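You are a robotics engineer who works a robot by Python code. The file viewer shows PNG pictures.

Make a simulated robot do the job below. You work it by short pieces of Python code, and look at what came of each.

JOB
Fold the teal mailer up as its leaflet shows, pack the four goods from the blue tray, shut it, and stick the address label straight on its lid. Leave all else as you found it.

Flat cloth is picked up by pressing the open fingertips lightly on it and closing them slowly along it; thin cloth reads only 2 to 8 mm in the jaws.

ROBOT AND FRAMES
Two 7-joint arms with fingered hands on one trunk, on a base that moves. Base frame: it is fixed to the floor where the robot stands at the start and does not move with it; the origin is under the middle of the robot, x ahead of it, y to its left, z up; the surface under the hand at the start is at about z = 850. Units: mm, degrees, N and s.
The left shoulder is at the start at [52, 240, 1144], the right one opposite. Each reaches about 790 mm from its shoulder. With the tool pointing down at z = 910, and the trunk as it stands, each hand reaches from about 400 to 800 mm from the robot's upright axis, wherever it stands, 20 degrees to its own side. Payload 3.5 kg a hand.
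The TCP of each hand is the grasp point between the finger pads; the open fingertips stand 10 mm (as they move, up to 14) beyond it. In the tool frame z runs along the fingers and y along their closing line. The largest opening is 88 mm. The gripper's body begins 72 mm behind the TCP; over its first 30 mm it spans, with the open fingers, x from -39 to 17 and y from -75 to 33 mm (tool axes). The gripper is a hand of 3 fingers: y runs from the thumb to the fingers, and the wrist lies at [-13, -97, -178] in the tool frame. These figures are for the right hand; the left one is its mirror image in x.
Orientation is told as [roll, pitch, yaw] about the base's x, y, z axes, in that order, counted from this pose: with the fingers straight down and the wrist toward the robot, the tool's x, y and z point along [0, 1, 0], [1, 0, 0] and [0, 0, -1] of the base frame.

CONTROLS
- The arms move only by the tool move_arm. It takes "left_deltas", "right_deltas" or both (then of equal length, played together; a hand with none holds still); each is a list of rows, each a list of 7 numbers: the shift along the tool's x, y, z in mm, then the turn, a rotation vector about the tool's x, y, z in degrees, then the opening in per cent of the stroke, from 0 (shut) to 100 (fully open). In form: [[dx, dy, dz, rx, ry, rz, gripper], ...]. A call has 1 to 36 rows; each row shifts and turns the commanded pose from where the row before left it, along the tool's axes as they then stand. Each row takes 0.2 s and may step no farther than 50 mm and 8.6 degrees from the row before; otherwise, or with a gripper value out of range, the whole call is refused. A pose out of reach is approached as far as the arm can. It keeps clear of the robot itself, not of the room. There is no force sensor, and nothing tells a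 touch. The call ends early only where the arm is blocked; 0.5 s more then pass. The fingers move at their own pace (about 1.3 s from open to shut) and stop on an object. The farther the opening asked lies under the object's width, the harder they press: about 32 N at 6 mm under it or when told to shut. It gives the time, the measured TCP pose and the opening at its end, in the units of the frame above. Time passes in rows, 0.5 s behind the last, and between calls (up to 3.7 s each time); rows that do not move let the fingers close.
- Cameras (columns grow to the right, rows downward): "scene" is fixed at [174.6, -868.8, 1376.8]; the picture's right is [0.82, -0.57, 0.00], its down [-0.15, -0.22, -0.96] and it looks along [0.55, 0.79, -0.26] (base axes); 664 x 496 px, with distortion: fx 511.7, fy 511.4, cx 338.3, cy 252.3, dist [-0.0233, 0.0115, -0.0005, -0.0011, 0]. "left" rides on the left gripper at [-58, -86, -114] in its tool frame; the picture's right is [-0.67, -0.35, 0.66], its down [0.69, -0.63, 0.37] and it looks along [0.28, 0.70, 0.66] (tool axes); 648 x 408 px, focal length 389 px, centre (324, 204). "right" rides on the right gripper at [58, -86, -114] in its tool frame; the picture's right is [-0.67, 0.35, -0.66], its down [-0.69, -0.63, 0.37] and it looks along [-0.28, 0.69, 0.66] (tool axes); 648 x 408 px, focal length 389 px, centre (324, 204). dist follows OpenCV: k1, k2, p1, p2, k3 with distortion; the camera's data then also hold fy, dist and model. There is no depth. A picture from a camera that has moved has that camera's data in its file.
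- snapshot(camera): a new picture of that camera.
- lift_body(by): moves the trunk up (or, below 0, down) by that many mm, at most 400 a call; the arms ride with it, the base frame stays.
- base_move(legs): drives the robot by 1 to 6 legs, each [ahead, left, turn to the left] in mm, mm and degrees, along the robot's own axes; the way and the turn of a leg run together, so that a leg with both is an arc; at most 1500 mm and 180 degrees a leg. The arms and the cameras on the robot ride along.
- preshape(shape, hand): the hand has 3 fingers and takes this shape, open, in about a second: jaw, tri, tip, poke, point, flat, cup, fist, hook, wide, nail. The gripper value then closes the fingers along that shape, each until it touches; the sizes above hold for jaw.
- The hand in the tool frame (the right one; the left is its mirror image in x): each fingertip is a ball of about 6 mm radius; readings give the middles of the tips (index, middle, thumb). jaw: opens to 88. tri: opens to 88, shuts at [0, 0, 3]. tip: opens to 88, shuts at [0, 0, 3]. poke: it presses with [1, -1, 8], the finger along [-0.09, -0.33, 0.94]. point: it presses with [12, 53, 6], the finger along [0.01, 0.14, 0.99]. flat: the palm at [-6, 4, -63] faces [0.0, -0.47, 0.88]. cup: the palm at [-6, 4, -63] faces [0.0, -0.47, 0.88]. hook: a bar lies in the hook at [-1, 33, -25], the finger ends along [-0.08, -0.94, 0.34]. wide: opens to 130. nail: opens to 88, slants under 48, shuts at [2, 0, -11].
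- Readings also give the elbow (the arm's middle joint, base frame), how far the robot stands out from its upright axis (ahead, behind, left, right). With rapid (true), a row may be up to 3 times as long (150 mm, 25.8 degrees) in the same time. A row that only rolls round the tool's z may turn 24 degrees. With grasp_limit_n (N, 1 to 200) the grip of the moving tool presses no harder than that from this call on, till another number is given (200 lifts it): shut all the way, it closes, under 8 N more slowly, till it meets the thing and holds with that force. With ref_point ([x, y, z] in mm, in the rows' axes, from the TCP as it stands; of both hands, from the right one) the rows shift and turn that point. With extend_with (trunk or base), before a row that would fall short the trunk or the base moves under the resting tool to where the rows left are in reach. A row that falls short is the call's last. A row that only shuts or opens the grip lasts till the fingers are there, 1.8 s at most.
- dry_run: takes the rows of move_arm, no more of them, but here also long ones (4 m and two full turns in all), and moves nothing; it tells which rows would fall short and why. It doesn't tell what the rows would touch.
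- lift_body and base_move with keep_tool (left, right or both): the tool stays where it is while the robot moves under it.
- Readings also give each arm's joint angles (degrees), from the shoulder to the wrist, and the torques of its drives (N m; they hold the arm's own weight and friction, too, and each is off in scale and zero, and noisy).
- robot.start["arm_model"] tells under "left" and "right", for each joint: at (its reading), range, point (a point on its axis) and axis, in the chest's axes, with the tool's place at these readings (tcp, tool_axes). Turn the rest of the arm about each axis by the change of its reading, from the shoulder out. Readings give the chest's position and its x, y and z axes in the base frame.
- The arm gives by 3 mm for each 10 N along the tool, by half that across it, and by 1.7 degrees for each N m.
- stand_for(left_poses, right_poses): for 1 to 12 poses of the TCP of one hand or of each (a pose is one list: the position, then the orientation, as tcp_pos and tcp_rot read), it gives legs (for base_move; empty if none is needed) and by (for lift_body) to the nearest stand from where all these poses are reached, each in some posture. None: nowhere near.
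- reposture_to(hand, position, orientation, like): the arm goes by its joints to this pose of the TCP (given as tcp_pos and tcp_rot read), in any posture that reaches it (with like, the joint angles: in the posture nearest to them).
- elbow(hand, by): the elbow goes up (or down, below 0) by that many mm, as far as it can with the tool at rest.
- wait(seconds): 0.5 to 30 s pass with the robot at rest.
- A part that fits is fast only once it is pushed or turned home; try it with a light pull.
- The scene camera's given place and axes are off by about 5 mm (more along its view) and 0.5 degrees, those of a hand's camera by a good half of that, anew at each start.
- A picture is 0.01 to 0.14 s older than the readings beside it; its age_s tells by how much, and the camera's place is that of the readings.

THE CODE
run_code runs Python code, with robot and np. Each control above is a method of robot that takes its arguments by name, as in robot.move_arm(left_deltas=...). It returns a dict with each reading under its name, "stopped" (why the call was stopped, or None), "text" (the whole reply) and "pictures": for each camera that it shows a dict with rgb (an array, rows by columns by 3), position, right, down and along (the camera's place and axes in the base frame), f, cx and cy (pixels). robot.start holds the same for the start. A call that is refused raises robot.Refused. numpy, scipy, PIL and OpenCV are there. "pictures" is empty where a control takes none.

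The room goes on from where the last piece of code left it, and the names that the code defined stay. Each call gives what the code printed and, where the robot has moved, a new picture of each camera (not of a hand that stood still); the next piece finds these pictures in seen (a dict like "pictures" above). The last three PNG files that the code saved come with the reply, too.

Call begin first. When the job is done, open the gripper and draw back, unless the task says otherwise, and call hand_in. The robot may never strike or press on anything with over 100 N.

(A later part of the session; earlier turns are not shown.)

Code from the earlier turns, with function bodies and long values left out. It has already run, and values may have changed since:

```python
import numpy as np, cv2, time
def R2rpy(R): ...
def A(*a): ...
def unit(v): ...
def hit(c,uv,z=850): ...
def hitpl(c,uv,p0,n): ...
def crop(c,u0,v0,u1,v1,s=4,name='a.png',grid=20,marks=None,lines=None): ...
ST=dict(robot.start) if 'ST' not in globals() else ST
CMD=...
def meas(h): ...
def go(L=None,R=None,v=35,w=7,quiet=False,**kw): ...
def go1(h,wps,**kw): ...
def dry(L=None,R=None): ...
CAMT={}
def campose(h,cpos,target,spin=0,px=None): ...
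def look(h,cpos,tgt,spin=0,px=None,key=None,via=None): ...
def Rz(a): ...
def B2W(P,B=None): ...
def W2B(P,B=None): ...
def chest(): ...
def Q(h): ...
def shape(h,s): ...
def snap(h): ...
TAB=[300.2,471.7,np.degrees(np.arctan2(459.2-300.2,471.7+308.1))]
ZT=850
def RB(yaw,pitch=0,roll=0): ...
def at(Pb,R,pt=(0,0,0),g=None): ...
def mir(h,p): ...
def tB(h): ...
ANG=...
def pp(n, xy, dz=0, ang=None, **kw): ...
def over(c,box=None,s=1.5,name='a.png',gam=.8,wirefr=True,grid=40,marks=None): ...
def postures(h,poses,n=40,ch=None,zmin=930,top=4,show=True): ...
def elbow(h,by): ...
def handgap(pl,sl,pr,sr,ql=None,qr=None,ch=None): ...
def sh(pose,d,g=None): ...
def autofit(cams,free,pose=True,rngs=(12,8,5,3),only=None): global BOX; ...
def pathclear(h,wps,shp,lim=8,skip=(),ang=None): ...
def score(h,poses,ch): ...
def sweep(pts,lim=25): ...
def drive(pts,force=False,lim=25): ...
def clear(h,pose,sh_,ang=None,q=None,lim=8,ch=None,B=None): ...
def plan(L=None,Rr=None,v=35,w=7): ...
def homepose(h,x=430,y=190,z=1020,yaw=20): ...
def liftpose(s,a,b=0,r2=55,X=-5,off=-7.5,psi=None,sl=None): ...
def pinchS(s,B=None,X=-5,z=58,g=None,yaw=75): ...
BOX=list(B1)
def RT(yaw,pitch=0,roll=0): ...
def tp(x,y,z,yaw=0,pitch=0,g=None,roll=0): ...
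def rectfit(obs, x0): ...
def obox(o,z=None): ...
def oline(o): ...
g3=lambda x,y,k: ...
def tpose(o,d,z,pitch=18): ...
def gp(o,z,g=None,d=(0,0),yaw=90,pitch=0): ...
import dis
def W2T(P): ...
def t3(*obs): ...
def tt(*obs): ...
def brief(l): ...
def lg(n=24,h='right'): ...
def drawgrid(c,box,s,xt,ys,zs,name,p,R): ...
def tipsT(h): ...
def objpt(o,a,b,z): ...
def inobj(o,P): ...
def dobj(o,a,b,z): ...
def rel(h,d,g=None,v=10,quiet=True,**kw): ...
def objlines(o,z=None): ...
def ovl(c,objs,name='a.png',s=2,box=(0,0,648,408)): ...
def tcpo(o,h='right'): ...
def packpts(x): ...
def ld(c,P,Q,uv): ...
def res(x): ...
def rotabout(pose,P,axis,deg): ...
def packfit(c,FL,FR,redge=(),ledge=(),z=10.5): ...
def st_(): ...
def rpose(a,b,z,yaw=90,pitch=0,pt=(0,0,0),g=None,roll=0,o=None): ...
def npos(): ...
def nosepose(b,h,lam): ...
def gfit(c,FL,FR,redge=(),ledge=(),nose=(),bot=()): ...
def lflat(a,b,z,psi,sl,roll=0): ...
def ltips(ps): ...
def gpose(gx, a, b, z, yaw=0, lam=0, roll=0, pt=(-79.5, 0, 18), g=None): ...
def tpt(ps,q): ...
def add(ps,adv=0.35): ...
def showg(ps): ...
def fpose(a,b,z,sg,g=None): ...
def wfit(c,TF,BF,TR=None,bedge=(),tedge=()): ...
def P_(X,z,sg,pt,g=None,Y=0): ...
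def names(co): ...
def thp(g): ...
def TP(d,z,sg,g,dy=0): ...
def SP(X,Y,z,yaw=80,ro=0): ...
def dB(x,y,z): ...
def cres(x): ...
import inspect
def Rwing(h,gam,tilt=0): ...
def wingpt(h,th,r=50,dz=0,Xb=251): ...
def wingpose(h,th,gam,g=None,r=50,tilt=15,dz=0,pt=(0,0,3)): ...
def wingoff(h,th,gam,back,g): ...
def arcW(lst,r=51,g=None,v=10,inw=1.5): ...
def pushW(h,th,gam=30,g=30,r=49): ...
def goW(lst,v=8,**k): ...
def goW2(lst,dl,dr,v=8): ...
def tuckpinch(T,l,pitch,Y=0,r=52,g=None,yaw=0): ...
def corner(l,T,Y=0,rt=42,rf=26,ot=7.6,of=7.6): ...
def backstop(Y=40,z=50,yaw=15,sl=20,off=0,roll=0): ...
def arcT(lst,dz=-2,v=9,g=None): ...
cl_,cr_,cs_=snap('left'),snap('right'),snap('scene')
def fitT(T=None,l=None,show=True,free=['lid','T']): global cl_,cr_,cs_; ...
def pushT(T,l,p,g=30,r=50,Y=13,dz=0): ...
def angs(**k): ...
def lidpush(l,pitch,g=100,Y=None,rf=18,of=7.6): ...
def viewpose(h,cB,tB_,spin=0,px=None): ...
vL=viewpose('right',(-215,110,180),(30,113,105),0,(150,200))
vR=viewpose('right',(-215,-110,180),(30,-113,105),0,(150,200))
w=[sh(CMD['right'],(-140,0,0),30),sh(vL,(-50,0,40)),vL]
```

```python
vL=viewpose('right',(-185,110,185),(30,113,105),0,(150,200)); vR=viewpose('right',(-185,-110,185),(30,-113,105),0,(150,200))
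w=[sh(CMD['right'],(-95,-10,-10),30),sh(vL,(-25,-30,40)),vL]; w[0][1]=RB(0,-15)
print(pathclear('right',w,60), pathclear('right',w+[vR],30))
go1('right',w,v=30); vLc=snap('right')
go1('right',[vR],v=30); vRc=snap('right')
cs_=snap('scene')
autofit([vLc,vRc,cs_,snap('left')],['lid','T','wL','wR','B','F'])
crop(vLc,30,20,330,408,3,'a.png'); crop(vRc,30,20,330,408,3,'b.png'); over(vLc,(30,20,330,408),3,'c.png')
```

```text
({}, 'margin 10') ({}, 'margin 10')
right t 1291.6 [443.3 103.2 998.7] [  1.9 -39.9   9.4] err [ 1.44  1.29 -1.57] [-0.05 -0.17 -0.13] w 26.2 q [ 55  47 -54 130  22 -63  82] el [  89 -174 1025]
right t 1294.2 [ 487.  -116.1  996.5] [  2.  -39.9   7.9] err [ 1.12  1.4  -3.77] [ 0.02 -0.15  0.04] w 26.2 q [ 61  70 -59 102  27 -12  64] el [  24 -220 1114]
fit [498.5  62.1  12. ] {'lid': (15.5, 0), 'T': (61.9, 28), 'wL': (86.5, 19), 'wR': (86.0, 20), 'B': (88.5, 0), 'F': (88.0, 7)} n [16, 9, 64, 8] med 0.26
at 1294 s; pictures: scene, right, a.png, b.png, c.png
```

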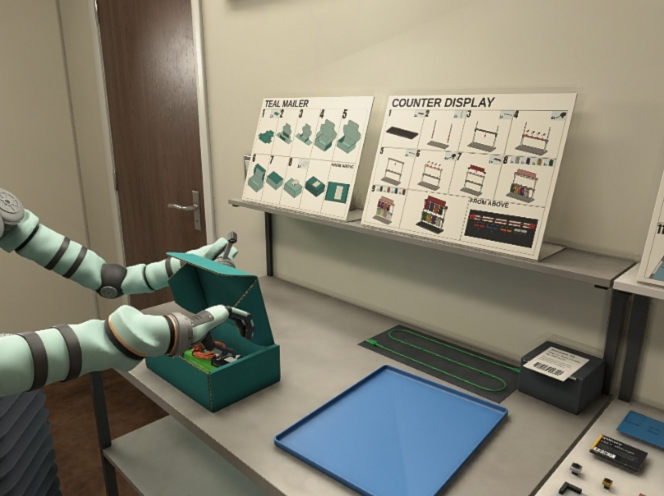

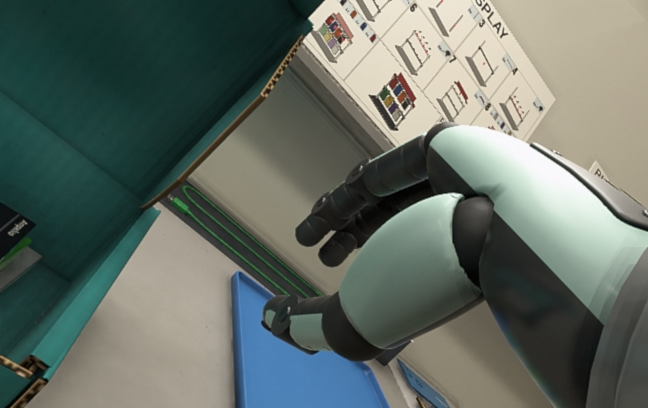

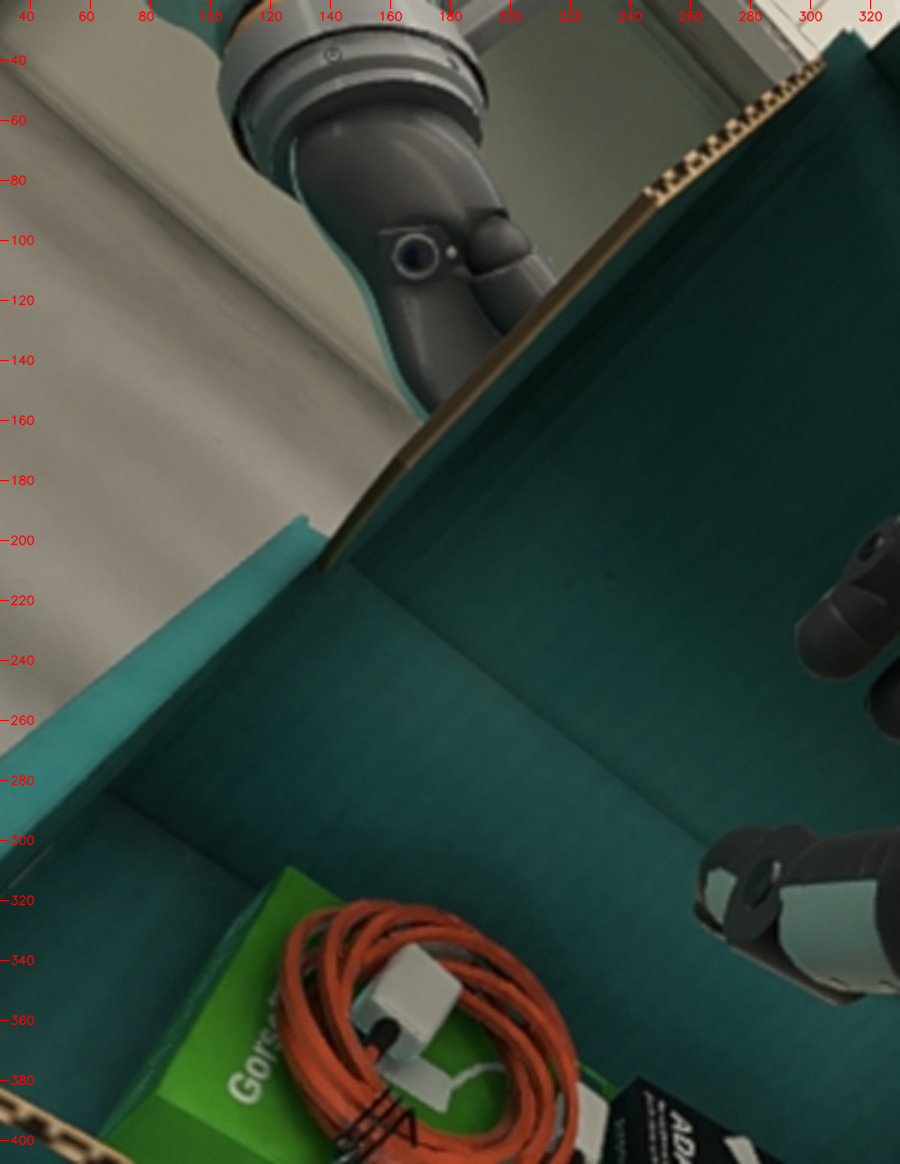

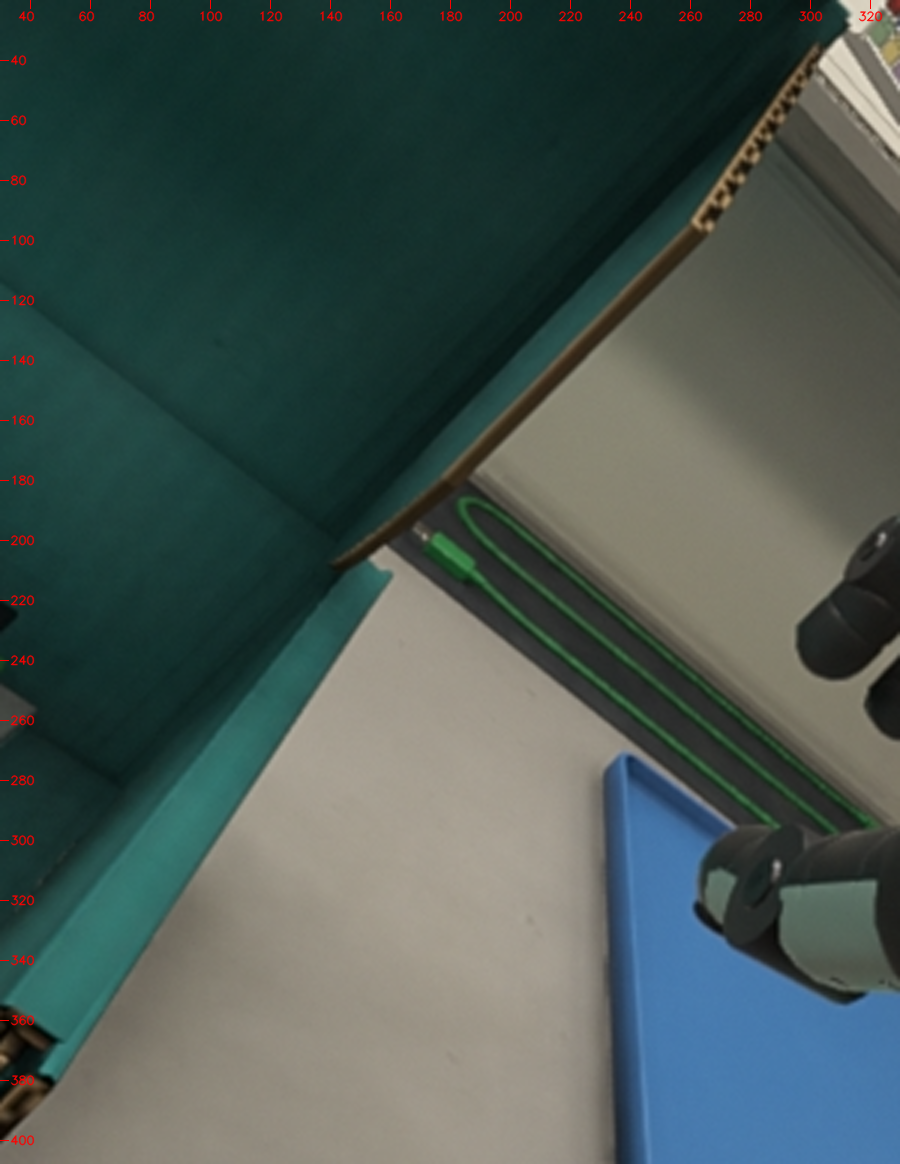

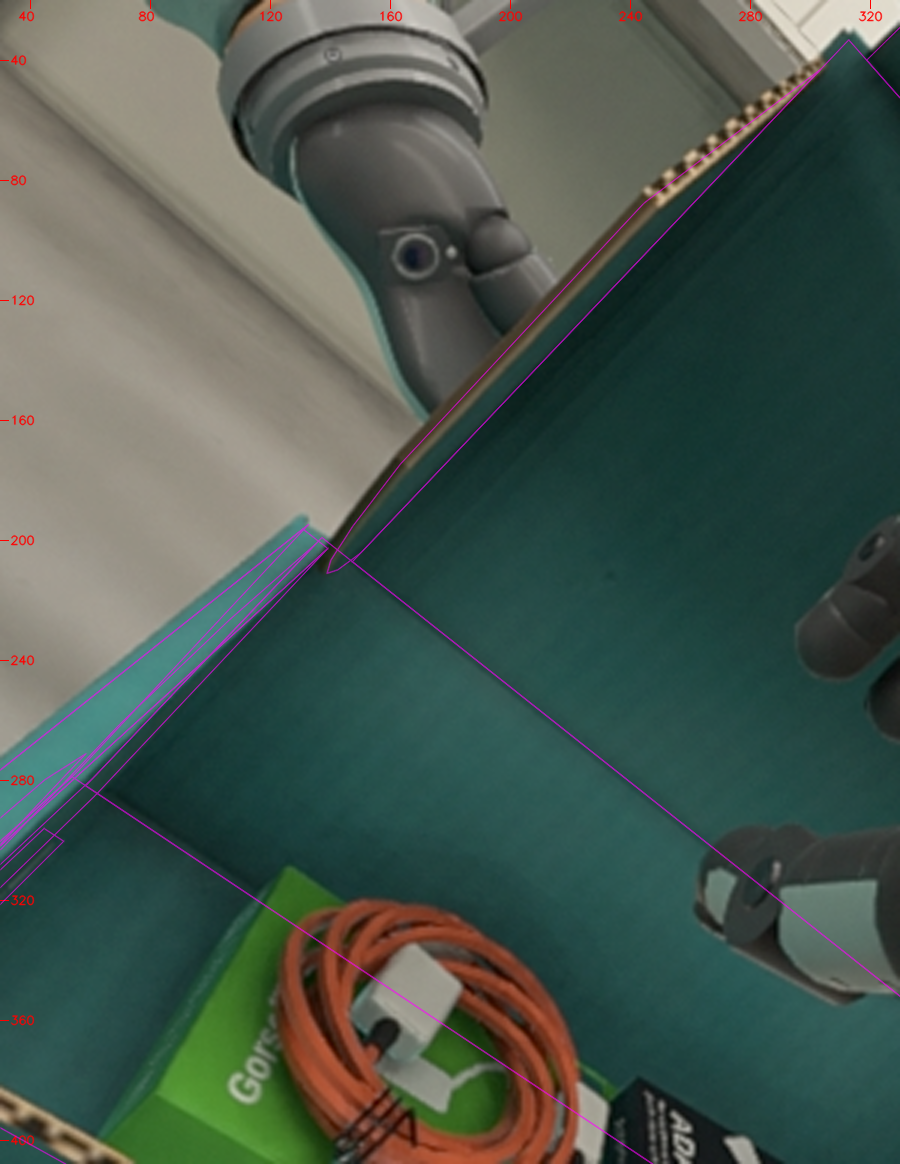

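```python
def onz(c,uv,z): return W2B(hit(c,uv,ZT+z),BOX).round(1)
def onX(c,uv,X): return W2B(hitpl(c,uv,B2W(A(X,0,0)),Rz(BOX[2])@A(1,0,0)),BOX).round(1)
print('L wall inner',[onz(vLc,uv,80.4) for uv in [(138,200),(85,251),(30,306)]],'outer',[onz(vLc,uv,80.4) for uv in [(131,192),(30,273)]])
print('R wall inner',[onz(vRc,uv,80.4) for uv in [(150,208),(90,282),(33,354)]],'outer',[onz(vRc,uv,80.4) for uv in [(160,211),(48,378)]])
a=pp('wL',(224,180.3)); b_=pp('wL',(279,180.3)); print(a,b_,onX(vLc,(162.5,172.5),a[0]),onX(vLc,(244,82.5),b_[0]), 'inner',onX(vLc,(166,176.5),a[0]),onX(vLc,(249,88),b_[0]))
a=pp('wR',(224,-180.3)); b_=pp('wR',(279,-180.3)); print(a,b_,onX(vRc,(182,182),a[0]),onX(vRc,(265,98),b_[0]),'inner',onX(vRc,(178.5,178),a[0]),onX(vRc,(260.5,93.5),b_[0]))
```

```text
L wall inner [array([ 77. , 118.5,  80.4]), array([ -8.1, 117. ,  80.4]), array([-54.2, 115.8,  80.4])] outer [array([ 80.3, 125.1,  80.4]), array([-40.5, 124.1,  80.4])]
R wall inner [array([  75.2, -117.2,   80.4]), array([ -27.5, -117.4,   80.4]), array([ -72.4, -117.8,   80.4])] outer [array([  82.1, -123.4,   80.4]), array([ -77.2, -125.1,   80.4])]
[ -2.4  115.49 128.06] [-15.67 115.49 181.44] [ -2.4 116.3 128.5] [-15.7 117.  182.7] inner [ -2.4 114.1 128.1] [-15.7 114.1 182.6]
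[  -2.36 -116.17  128.07] [ -15.63 -116.17  181.45] [  -2.4 -117.3  129.4] [ -15.6 -117.4  183. ] inner [  -2.4 -115.   129.8] [ -15.6 -114.9  183. ]
at 1294 s; pictures: none, as the robot has not moved
```

```python
b0=[CMD['left'][0].copy(),CMD['left'][1].copy(),None]; Q_back=Q('left').copy()
wl_=[sh(b0,(10,40,10)),sh(b0,(10,150,50)),sh(b0,(-20,220,100))]
print(pathclear('left',wl_,'flat')); go1('left',wl_,v=30,quiet=True)
shape('left','jaw')
hl=homepose('left',420,250,1090,30); hl[2]=35; hr=homepose('right',440,250,1090,30); hr[2]=35
wr_=[sh(CMD['right'],(-50,-30,40)),hr]
print(pathclear('left',[hl],100),pathclear('right',wr_,30))
go1('left',[hl]); go1('right',wr_)
print(sweep([(-520,-90,-38),(-520,-420,-1)],25))
```

```text
({}, 'margin 7')
({}, 'margin 7') ({}, 'margin 3')
left t 1302.0 [ 494.2  357.  1089.3] [ -0.4   0.1 -55.7] err [-0.49  0.12 -0.7 ] [-0.14  0.39  0.3 ] w 32.4 q [  46   55    6  129  129 -139   77] el [ 426  623 1045]
right t 1304.3 [ 294.2 -101.1 1085.2] [ 0.1 -0.6  4.2] err [ 0.72  0.18 -4.8 ] [ 0.14 -0.59  0.2 ] w 30.6 q [ 138   98 -121  127  112  -54   37] el [ -82 -193 1294]
{}
at 1304 s; pictures: scene, right, left
```

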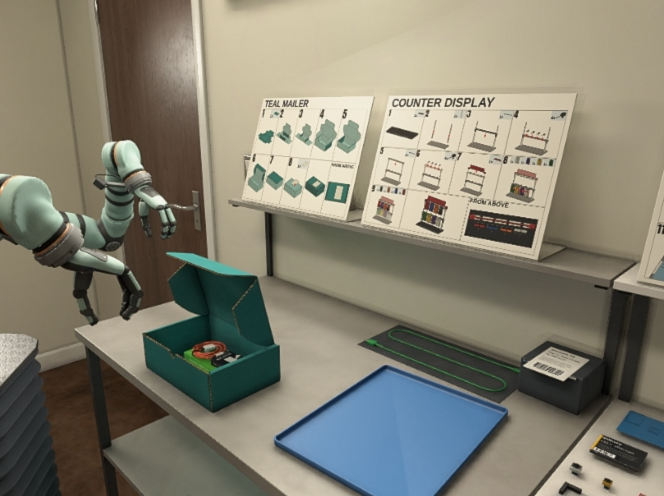

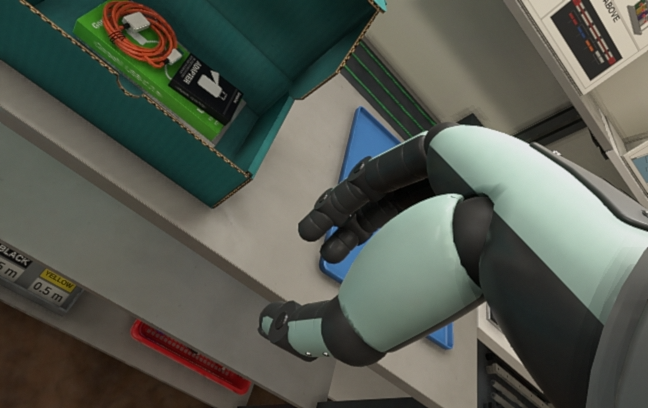

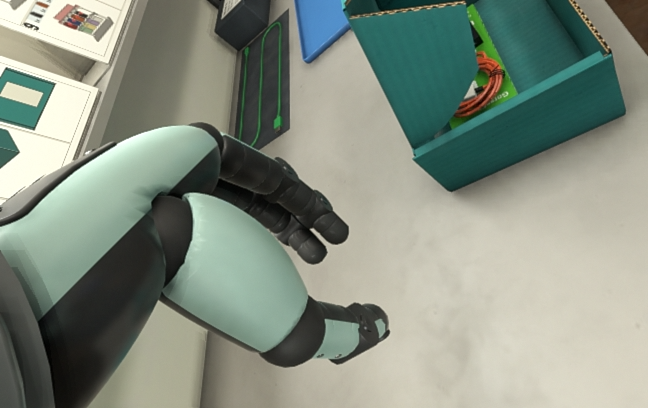

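```python
elbow('right',-200); elbow('left',40)
print(Q('right'))
drive([(-560,-90,-38),(-560,-430,0.5)])
cams=[snap('left'),snap('right'),snap('scene')]
autofit(cams,['lid','T','wL','wR','B','F'])
def pushW(h,th,gam=30,g=30,r=49,tilt=8): return wingpose(h,th,gam,g,r=r,dz=-7.4,tilt=tilt,pt=(mir(h,(-2,0,0))[0],6+0.43*g,3))
for h,s in (('left',1),('right',-1)):
    p=pushW(h,74,34,48,48)
    w=[sh(p,(-130,s*60,40)),sh(p,(-65,0,0)),p]
    print(pathclear(h,w,48),[clear(h,pushW(h,t,32,26,48),26,ang=angs(wL=t,wR=t)) for t in (90,110,131)])
print(handgap(pushW('left',133,32,26,48),26,pushW('right',133,32,26,48),26))
```

```text
right t 1306.7 [ 294.7 -101.4 1085.2] [ 0.1 -0.3  4. ] err [ 1.22 -0.12 -4.8 ] [ 0.12 -0.29  0.  ] w 30.5 q [  47   68   -4  125  117 -112   60] el [ -12 -222 1098]
left t 1307.7 [ 494.3  357.  1089.2] [ -0.4   0.1 -55.7] err [-0.39  0.12 -0.8 ] [-0.14  0.39  0.3 ] w 32.4 q [  45   66    0  128  122 -119   66] el [ 416  664 1083]
[  47.    68.4   -4.2  124.8  117.3 -112.3   60.2]
robot (table) [-560.75 -431.16    0.98] [495.0, 250.0, 568.0, 571.0]
fit [501.1  64.3  12.5] {'lid': (17.1, 0), 'T': (59.5, 27), 'wL': (86.9, 23), 'wR': (85.9, 21), 'B': (88.5, 0), 'F': (85.6, 30)} n [34, 37, 70] med 0.30
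({}, 'margin 7') [['thumb-wL 7', 'index-wL -1', 'middle-wL 0'], ['thumb-wL 4', 'index-wL -2', 'middle-wL 1'], ['thumb-wL 4', 'index-wL -2', 'middle-wL 2']]
({'index-wR': (8.0, 0.91)}, 'margin 9') [['thumb-wR 7', 'index-wR -1', 'middle-wR 0'], ['thumb-wR 4', 'index-wR -2', 'middle-wR 1'], ['thumb-wR 4', 'index-wR -2', 'middle-wR 2']]
(60, 'cam', 'cam')
at 1314 s; pictures: scene, right, left
```

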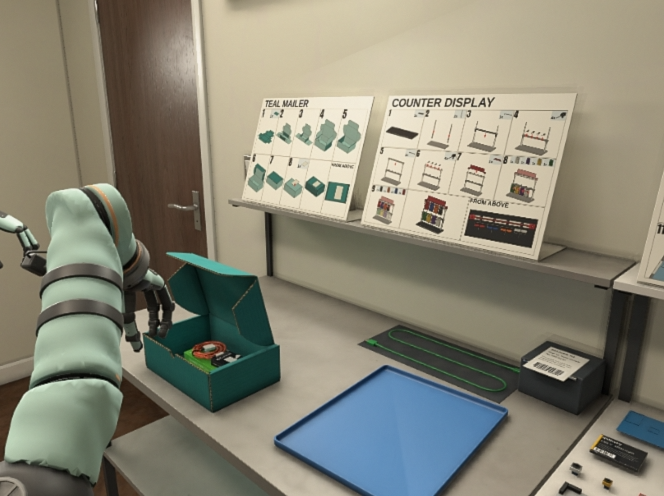

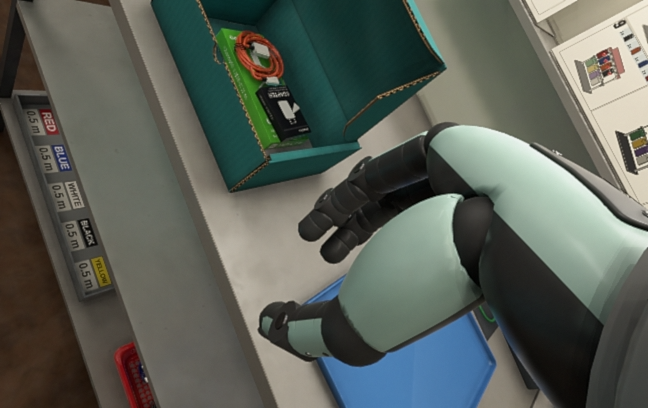

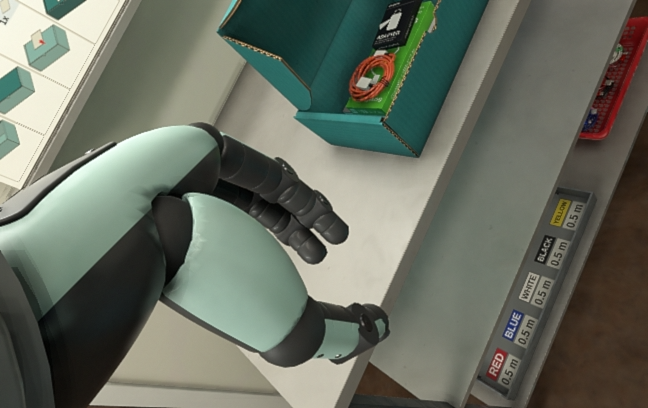

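```python
def pushW(h,th,gam=30,g=30,r=49,tilt=8): return wingpose(h,th,gam,g,r=r,dz=-7.4,tilt=tilt,pt=(mir(h,(-2,0,0))[0],6+0.43*g,3))
print(handgap(pushW('left',134,35,38,48),38,pushW('right',134,35,38,48),38))
pl_,pr_=pushW('left',72,35,52,48),pushW('right',72,35,52,48)
go(L=[sh(pl_,(-110,60,40)),sh(pl_,(-65,0,0))],R=[sh(pr_,(-110,-60,40)),sh(pr_,(-65,0,0))],v=30)
if ST['left_elbow'][2]<925: elbow('left',30)
if ST['right_elbow'][2]<925: elbow('right',30)
cl_,cr_,cs_=snap('left'),snap('right'),snap('scene'); autofit(cams+[cl_,cr_,cs_],['lid','T','wL','wR','B'])
goW([(72,35,52,48)],v=15); print(tB('left'),tB('right'))
goW([(84,35,40,48),(95,35,38,48),(105,35,38,48),(115,35,38,48),(123,35,38,48),(129,35,38,48)])
print(tB('left'),tB('right'))
ANG['wL']=128; ANG['wR']=128
cl_,cr_,cs_=snap('left'),snap('right'),snap('scene')
autofit([cl_,cr_,cs_],['lid','wL','wR','T'])
over(cl_,None,1.2,'a.png'); over(cr_,None,1.2,'b.png')
```

```text
(67, 'cam', 'cam')
left t 1319.2 [ 411.2  161.3 1009.3] [-82.1  -0.3  67.5] err [ 2.5   3.2  -1.64] [ 0.24 -0.21  0.04] w 32.4 q [ 31   9 -21 109 -13 -65 143] el [-25 238 882]
right t 1319.2 [ 456.9  -59.5 1012.2] [ 81.8   0.1 -42.3] err [0.08 0.11 1.26] [-0.08  0.21  0.24] w 30.5 q [ 28  11 -15 112  -7 -62 136] el [  83 -292  877]
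left t 1319.9 [ 411.3  161.8 1008.9] [-82.2  -0.2  67.8] err [ 2.6   3.7  -2.04] [ 0.11 -0.26  0.34] w 32.4 q [ 37  21 -32 109  -8 -74 160] el [ -7 295 913]
right t 1320.9 [ 457.6  -59.5 1011.8] [ 82.    0.1 -42.4] err [0.78 0.11 0.86] [0.07 0.07 0.14] w 30.5 q [ 33  24 -26 113  -4 -70 155] el [ 117 -344  906]
fit [501.2  64.   12.4] {'lid': (16.2, 0), 'T': (60.3, 55), 'wL': (87.0, 44), 'wR': (86.2, 39), 'B': (88.9, 0)} n [34, 36, 69, 12, 18, 59] med 0.30
left t 1322.7 [ 473.8  172.2 1010.3] [-82.1  -0.3  67.6] err [ 1.23  0.37 -1.24] [ 0.24 -0.21  0.2 ] w 44.8 q [ 42  12 -21  93 -13 -60 148] el [ 23 250 914]
right t 1322.7 [ 521.9  -47.4 1011.9] [ 81.9   0.1 -42.4] err [ 1.45 -1.46  0.36] [-0.01  0.14  0.2 ] w 44.8 q [ 40  19 -20  97  -6 -59 148] el [ 140 -303  921]
[[ 16.92 133.78 165.14]
 [ 14.39 134.66 150.95]
 [-19.16  86.43 160.65]] [[  16.08 -133.7   165.98]
 [  13.81 -135.75  152.47]
 [ -19.2   -86.86  161.8 ]]
left t 1325.0 [ 487.5  135.4 1010.3] [-82.   -0.2  67.7] err [ 1.35  2.97 -1.6 ] [ 0.18 -0.08  0.3 ] w 32.5 q [ 44   6 -22  88 -18 -60 150] el [ 39 221 924]
right t 1325.0 [ 518.1   -4.5 1012.3] [ 81.9   0.1 -42.4] err [ 1.85 -0.02  0.4 ] [-0.01  0.14  0.2 ] w 31.0 q [ 42  14 -22  93 -11 -61 150] el [ 146 -273  921]
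[[ 16.98  89.19 164.71]
 [ 16.75  89.89 151.87]
 [ -8.21  52.04 159.75]] [[ 18.27 -85.85 165.35]
 [ 16.13 -87.21 153.28]
 [ -9.09 -49.59 162.3 ]]
fit [512.7  60.2  16.7] {'lid': (12.0, 0), 'wL': (118.9, 16), 'wR': (124.4, 14), 'T': (62.6, 38)} n [16, 16, 61] med 0.33
at 1325 s; pictures: scene, right, left, a.png, b.png
```

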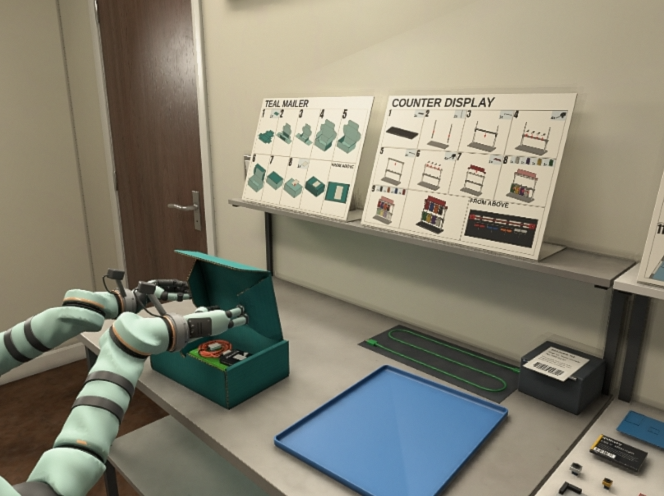

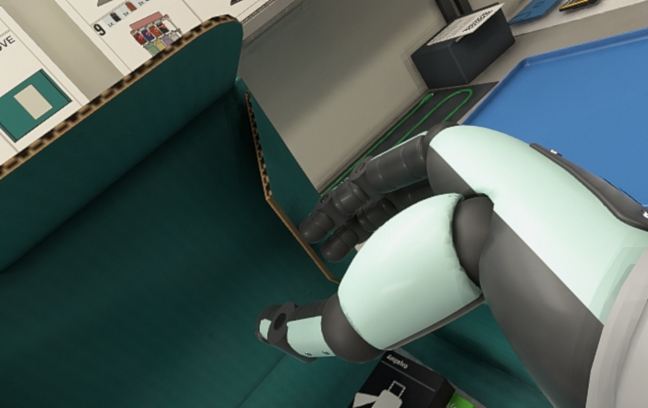

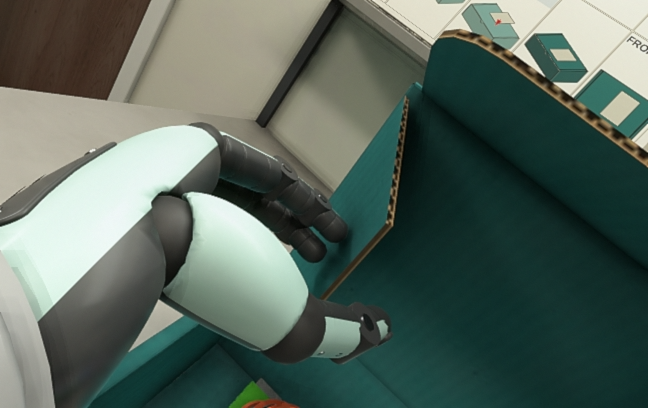

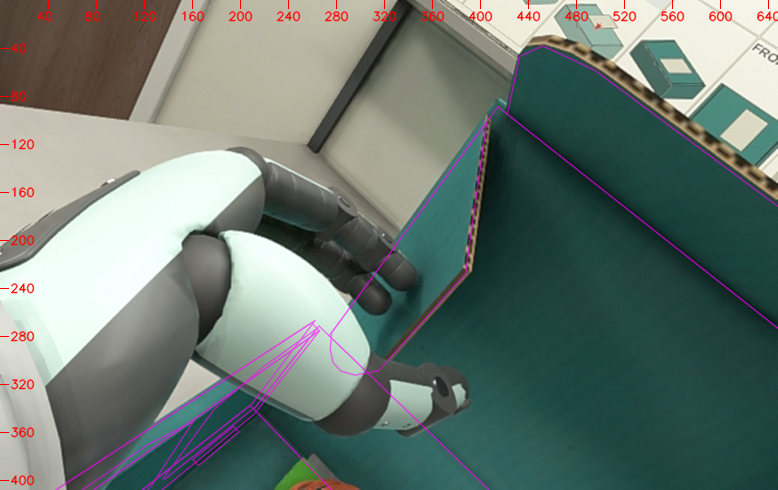

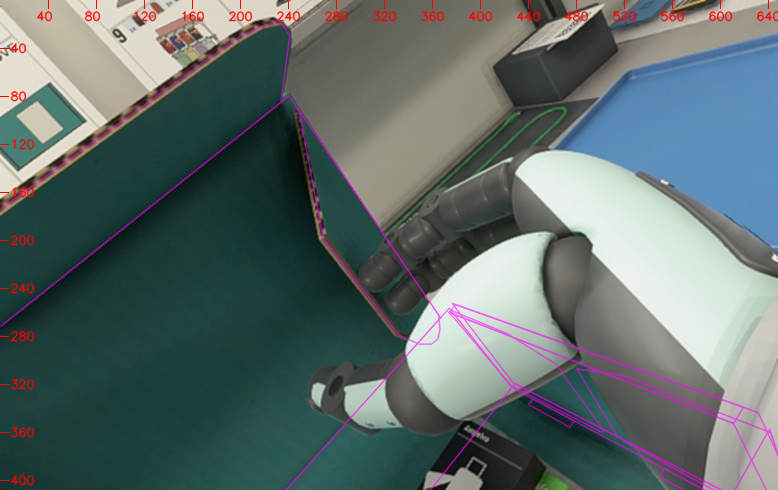

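```python
go(L=[sh(CMD['left'],(-3,18,0)),sh(CMD['left'],(-3,38,0),50)],R=[sh(CMD['right'],(-3,-18,0)),sh(CMD['right'],(-3,-38,0),50)],v=8,quiet=True)
go(L=[sh(CMD['left'],(-60,0,0)),sh(CMD['left'],(-70,60,10))],R=[sh(CMD['right'],(-60,0,0)),sh(CMD['right'],(-70,-60,10))],v=20)
ANG['wL']=87; ANG['wR']=86; ANG['lid']=15
cl_,cr_,cs_=snap('left'),snap('right'),snap('scene')
autofit([cl_,cr_,cs_],['lid','wL','wR','T','B'])
def lidframe():
    o=pp('lid',(251,0)); u=unit(pp('lid',(300,0))-o); n=unit(pp('lid',(251,0),1)-o); return o,u,n
def cornerW(h,th,r=48,gam=85,gap=2.,out=0):
    s=1 if h=='right' else -1; o,u,n=lidframe()
    a=wingpt(h,th,r,-7.4)+A(0,-s*out,0)
    gm=np.radians(gam); y=-n*np.sin(gm)+A(0,-s,0)*np.cos(gm); z=-n*np.cos(gm)+A(0,s,0)*np.sin(gm)
    d=((a-o)@n+7.4+gap)/np.sin(gm); g=(d/2-6.5)/0.435
    return at(a+y*d/2,Rz(BOX[2])@np.array([np.cross(y,z),y,z]).T,(0,0,2.5),float(g))
for th in (86,100,115,131):
    for h in ('left','right'):
        p=cornerW(h,th); print(th,h,W2B(p[0],BOX).round(),round(p[2]),clear(h,p,p[2],ang=angs(wL=th,wR=th)))
for h in ('left','right'):
    postures(h,[cornerW(h,86,out=50)[:2],cornerW(h,131)[:2]],top=2)
```

```text
left t 1328.7 [ 388.6  208.1 1022.3] [-82.1  -0.2  67.6] err [0.55 2.8  0.4 ] [ 0.15 -0.17  0.2 ] w 41.7 q [ 29  18 -18 116  -4 -67 142] el [-42 282 888]
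right t 1328.7 [ 475.2 -119.1 1020.7] [ 81.9   0.1 -42.2] err [ 0.68  0.23 -1.2 ] [-0.01  0.14  0.4 ] w 43.8 q [ 28  28 -15 115   3 -63 144] el [ 104 -369  906]
fit [515.3  58.2  18.5] {'lid': (15.2, 0), 'wL': (87.3, 21), 'wR': (92.1, 23), 'T': (64.3, 28), 'B': (87.7, 0)} n [13, 18, 62] med 0.31
86 left [ 42. 127. 167.] 51 ['thumb-wL 1']
86 right [  42. -127.  167.] 51 ['thumb-wR 1']
100 left [ 41. 115. 167.] 52 ['thumb-wL 1', 'index-lid 2', 'index-wL 2', 'middle-lid 2', 'middle-wL 2']
100 right [  41. -115.  167.] 52 ['thumb-wR 1', 'index-lid 2', 'index-wR 2', 'middle-lid 2', 'middle-wR 2']
115 left [ 42. 103. 167.] 50 ['thumb-wL 0', 'index-lid 0', 'index-wL 0', 'middle-lid 1', 'middle-wL 5']
115 right [  42. -103.  167.] 50 ['thumb-wR 0', 'index-lid 0', 'index-wR 0', 'middle-lid 1', 'middle-wR 5']
131 left [ 45.  90. 168.] 43 ['thumb-wL 0', 'index-lid -0', 'index-wL -0', 'middle-lid 1']
131 right [ 45. -90. 168.] 43 ['thumb-wR 0', 'index-lid -0', 'index-wR -0', 'middle-lid 1']
left 30 [  71.   45.  -74.   51. -124.  -41.  -50.] m 40 [  73.  372. 1075.] -> [  73.   34.  -72.   47. -123.  -34.  -59.] [ 103.  324. 1065.]
left 30 [ 73.  45. -81.  51.  42.  44. 105.] m 45 [  77.  371. 1086.] -> [ 75.  35. -77.  47.  46.  36. 100.] [ 106.  324. 1074.]
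right no posture
at 1329 s; pictures: scene, right, left
```

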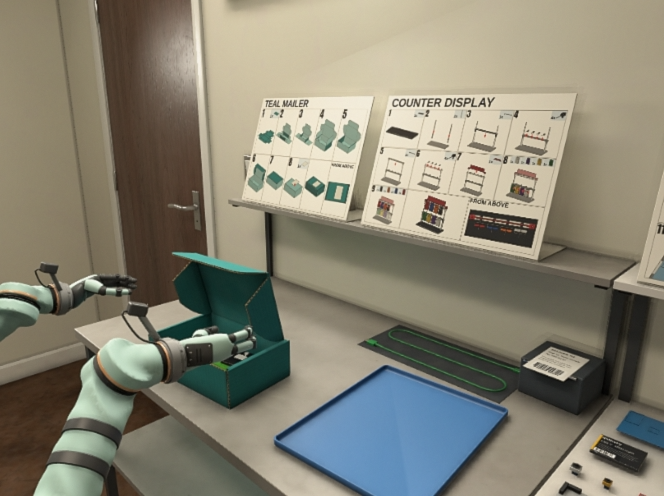

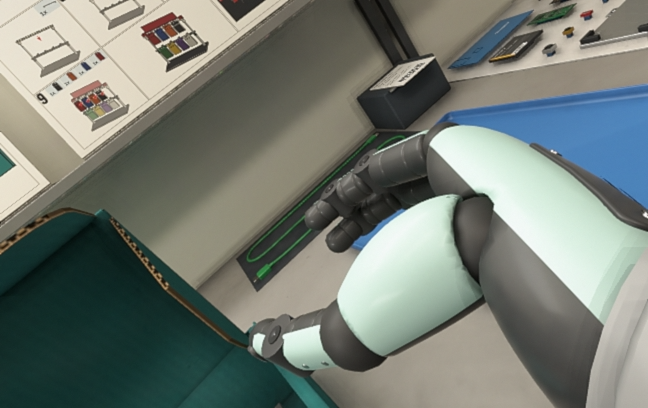

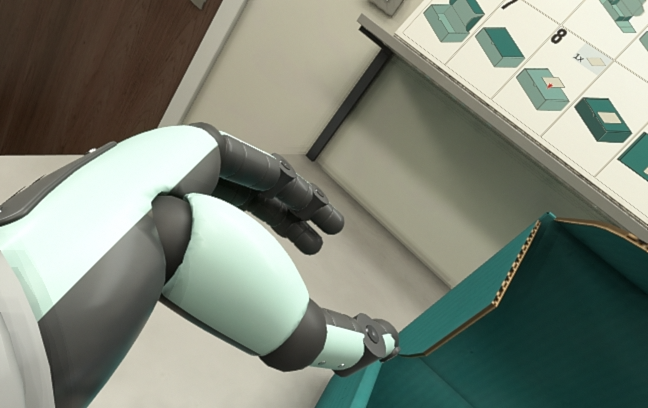

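```python
tgt=W2T(B2W(A(-640,12,0))); print(tgt, W2T(B2W(A(0,0,0))), BOX[2]-TAB[2])
pl_,pr_=cornerW('left',86,out=55),cornerW('right',86,out=55)
go(L=[sh(CMD['left'],(-10,70,40))],R=[sh(CMD['right'],(-10,-70,40))],quiet=True)
print(sweep([(tgt[0],tgt[1],BOX[2]-TAB[2])],25))
drive([(tgt[0],tgt[1],BOX[2]-TAB[2])])
print(W2B(meas('left')[0],BOX),W2B(meas('right')[0],BOX))
print(pathclear('left',[sh(pl_,(-20,40,10)),pl_],50),pathclear('right',[sh(pr_,(-20,-40,10)),pr_],50))
print(dry([sh(pl_,(-20,40,10)),pl_,cornerW('left',131)],[sh(pr_,(-20,-40,10)),pr_,cornerW('right',131)]))
```

```text
[-508.62 -513.86    0.  ] [ 128.11 -448.13    0.  ] 6.968048519360886
{}
robot (table) [-505.95 -510.81    7.28] [637.0, 261.0, 426.0, 490.0]
[-58.55 223.62 210.9 ] [ -31.23 -251.16  211.4 ]
({}, 'margin 21') ({}, 'margin 28')
every row is in reach
left fingertips at the last pose, as now bent (base frame): [[553.0, 164.0, 1029.0], [557.0, 165.0, 1015.0], [504.0, 143.0, 1011.0]]
right fingertips at the last pose, as now bent (base frame): [[611.0, -6.0, 1029.0], [614.0, -5.0, 1016.0], [558.0, -18.0, 1012.0]]
at 1332 s; pictures: scene, right, left
```

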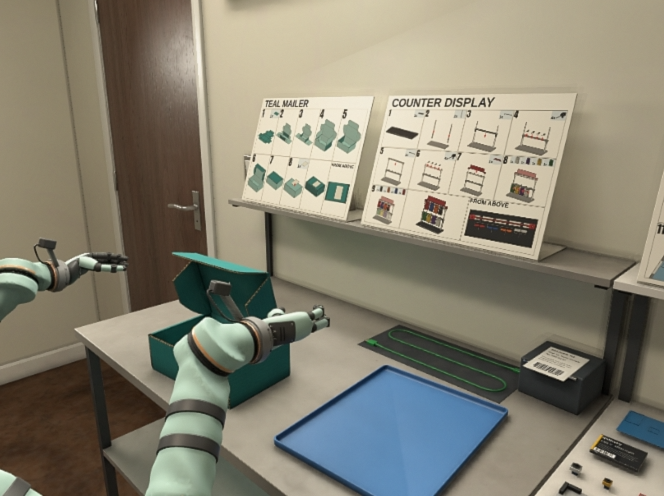

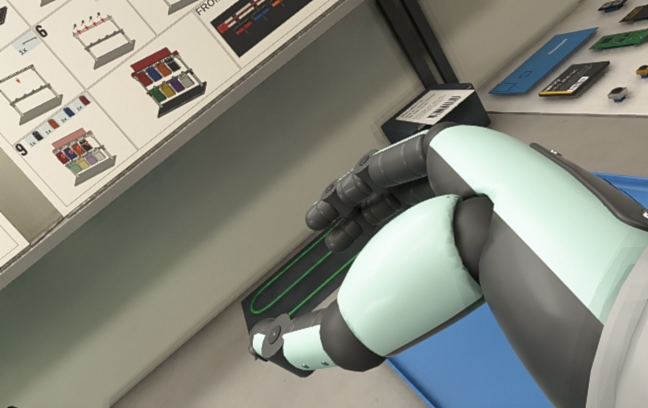

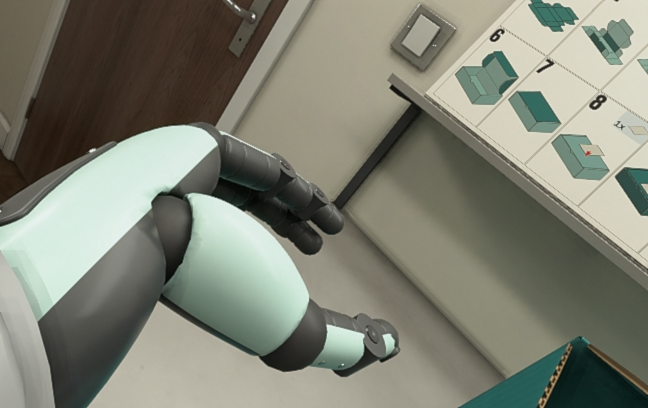

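```python
go(L=[sh(pl_,(-20,40,10)),pl_],R=[sh(pr_,(-20,-40,10)),pr_],v=25)
c3_=[cl_,cr_,cs_]
cl_,cr_,cs_=snap('left'),snap('right'),snap('scene')
autofit([cl_,cr_,cs_],['lid','wL','wR','T','B'])
autofit(c3_+[cl_,cr_,cs_],['lid','wL','wR','T','B'])
over(cl_,None,1.5,'a.png'); over(cr_,None,1.5,'b.png')
```

```text
left t 1334.8 [ 497.7  244.1 1013.9] [-91.2 -13.   23.6] err [ 0.45  0.01 -3.05] [ 0.   -0.14 -0.03] w 41.8 q [ 63  48 -61  57  12  44 121] el [  62  345 1058]
right t 1334.8 [ 612.8 -101.4 1016.6] [ 91.1 -12.8  13.2] err [ 0.1  -0.28 -0.35] [-0.06  0.06 -0.17] w 43.8 q [ 62  51 -59  56   9  47 123] el [ 319 -428 1058]
fit [518.4  59.8  17.6] {'lid': (9.4, 0), 'wL': (92.8, 18), 'wR': (85.8, 18), 'T': (62.4, 26), 'B': (93.7, 0)} n [8, 13, 71] med 0.30
fit [518.3  60.2  17.3] {'lid': (10.4, 0), 'wL': (88.4, 36), 'wR': (87.7, 28), 'T': (63.9, 56), 'B': (92.3, 0)} n [14, 6, 60, 7, 13, 71] med 0.30
at 1335 s; pictures: scene, right, left, a.png, b.png
```

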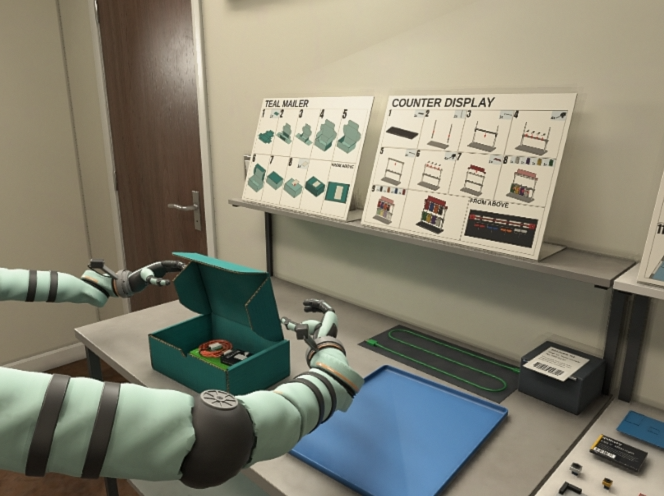

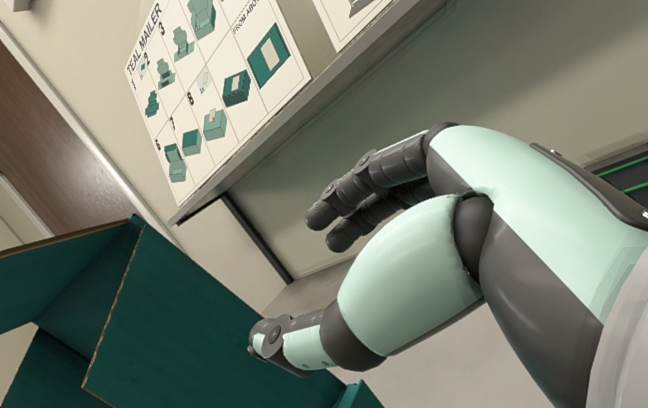

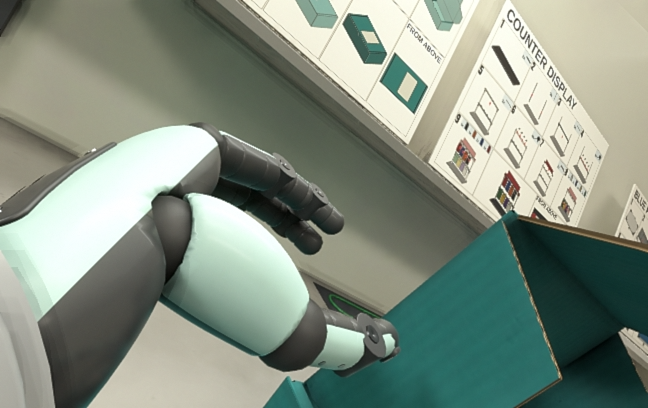

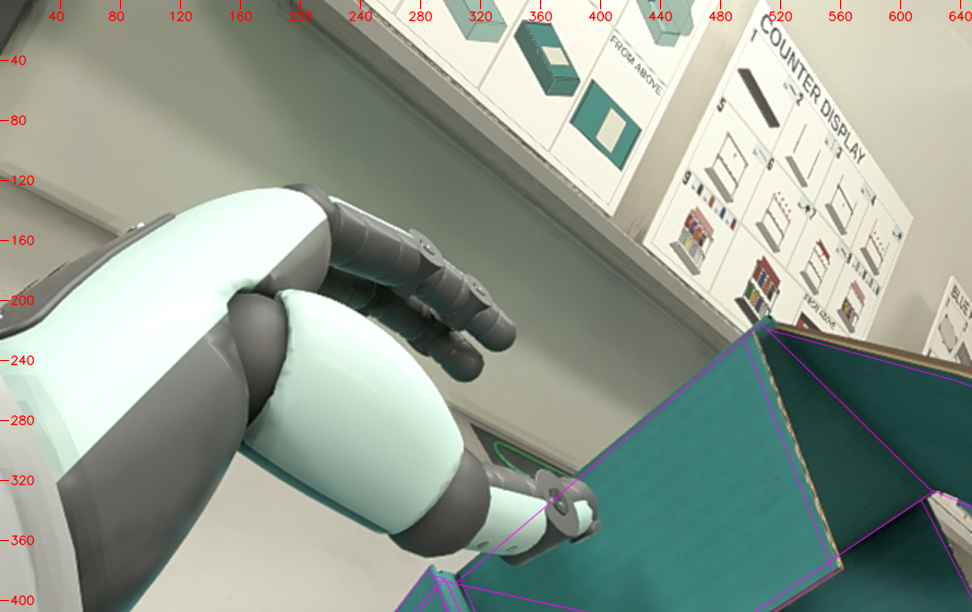

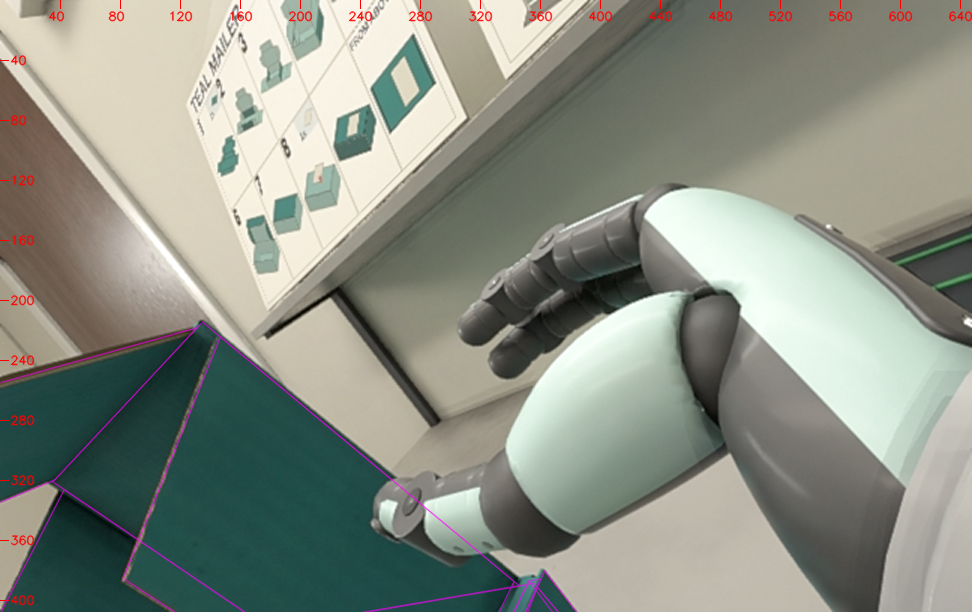

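```python
def cW(h,u,gap=0,g=45,gam=85):
    s=1 if h=='right' else -1; o,uu,n=lidframe(); gm=np.radians(gam); d=2*(6.5+0.435*g)
    y=-n*np.sin(gm)+A(0,-s,0)*np.cos(gm); z=-n*np.cos(gm)+A(0,s,0)*np.sin(gm)
    a=o+A(0,-s*(111.3-u),0)+n*(d*np.sin(gm)-7.4-gap)
    return at(a+y*d/2,Rz(BOX[2])@np.array([np.cross(y,z),y,z]).T,(0,0,2.5),g)
def goC(lst,v=6,**k): go(L=[cW('left',*a) for a in lst],R=[cW('right',*a) for a in lst],v=v,w=4,**k)
goC([(-25,3)],v=15,grasp_limit_n=6); print(tB('left'),tB('right'),cW('left',-25,3)[0]-meas('left')[0])
goC([(-8,3),(5,3),(14,2.5),(22,2)]); print(tB('left'),tB('right'))
ANG['wL']=122; ANG['wR']=122
cl_,cr_,cs_=snap('left'),snap('right'),snap('scene')
autofit([cl_,cr_,cs_],['lid','wL','wR','T'])
over(cl_,None,1.5,'a.png'); over(cr_,None,1.5,'b.png')
```

```text
left t 1335.8 [ 514.1  207.1 1017. ] [-91.2 -13.   22.7] err [ 0.26  0.53 -0.84] [ 0.06 -0.33  0.22] w 39.0 q [ 64  45 -60  58  13  39 121] el [  78  330 1051]
right t 1335.8 [ 596.7  -63.  1019.1] [ 91.  -12.8  12.2] err [-1.21 -0.26  1.26] [-0.09 -0.15 -0.04] w 38.4 q [ 60  49 -56  63  12  37 122] el [ 313 -420 1048]
[[ 63.9  140.75 177.74]
 [ 67.28 140.27 164.25]
 [ 15.06 136.47 161.59]] [[  63.16 -139.88  179.63]
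 [  65.79 -140.67  165.57]
 [  14.53 -136.52  163.52]] [-0.26 -0.53  0.84]
left t 1338.2 [ 526.1  162.6 1017.3] [-91.2 -13.   22.7] err [-0.81  1.18 -0.32] [ 0.06 -0.33  0.22] w 40.4 q [ 64  41 -58  60  15  33 119] el [  90  315 1043]
right t 1338.2 [ 583.   -18.3 1017.2] [ 91.1 -12.8  12.4] err [ 0.03 -0.14 -0.42] [ 0.   -0.13  0.18] w 40.0 q [ 61  44 -55  64  14  30 120] el [ 318 -400 1041]
[[ 62.09  94.7  178.04]
 [ 65.47  94.22 164.55]
 [ 11.67  89.95 160.91]] [[ 62.17 -93.05 178.18]
 [ 66.03 -93.8  163.67]
 [ 11.89 -88.51 161.17]]
fit [518.3  61.2  17.6] {'lid': (11.2, 0), 'wL': (126.8, 18), 'wR': (117.5, 15), 'T': (63.9, 28)} n [9, 19, 66] med 0.30
at 1338 s; pictures: scene, right, left, a.png, b.png
```

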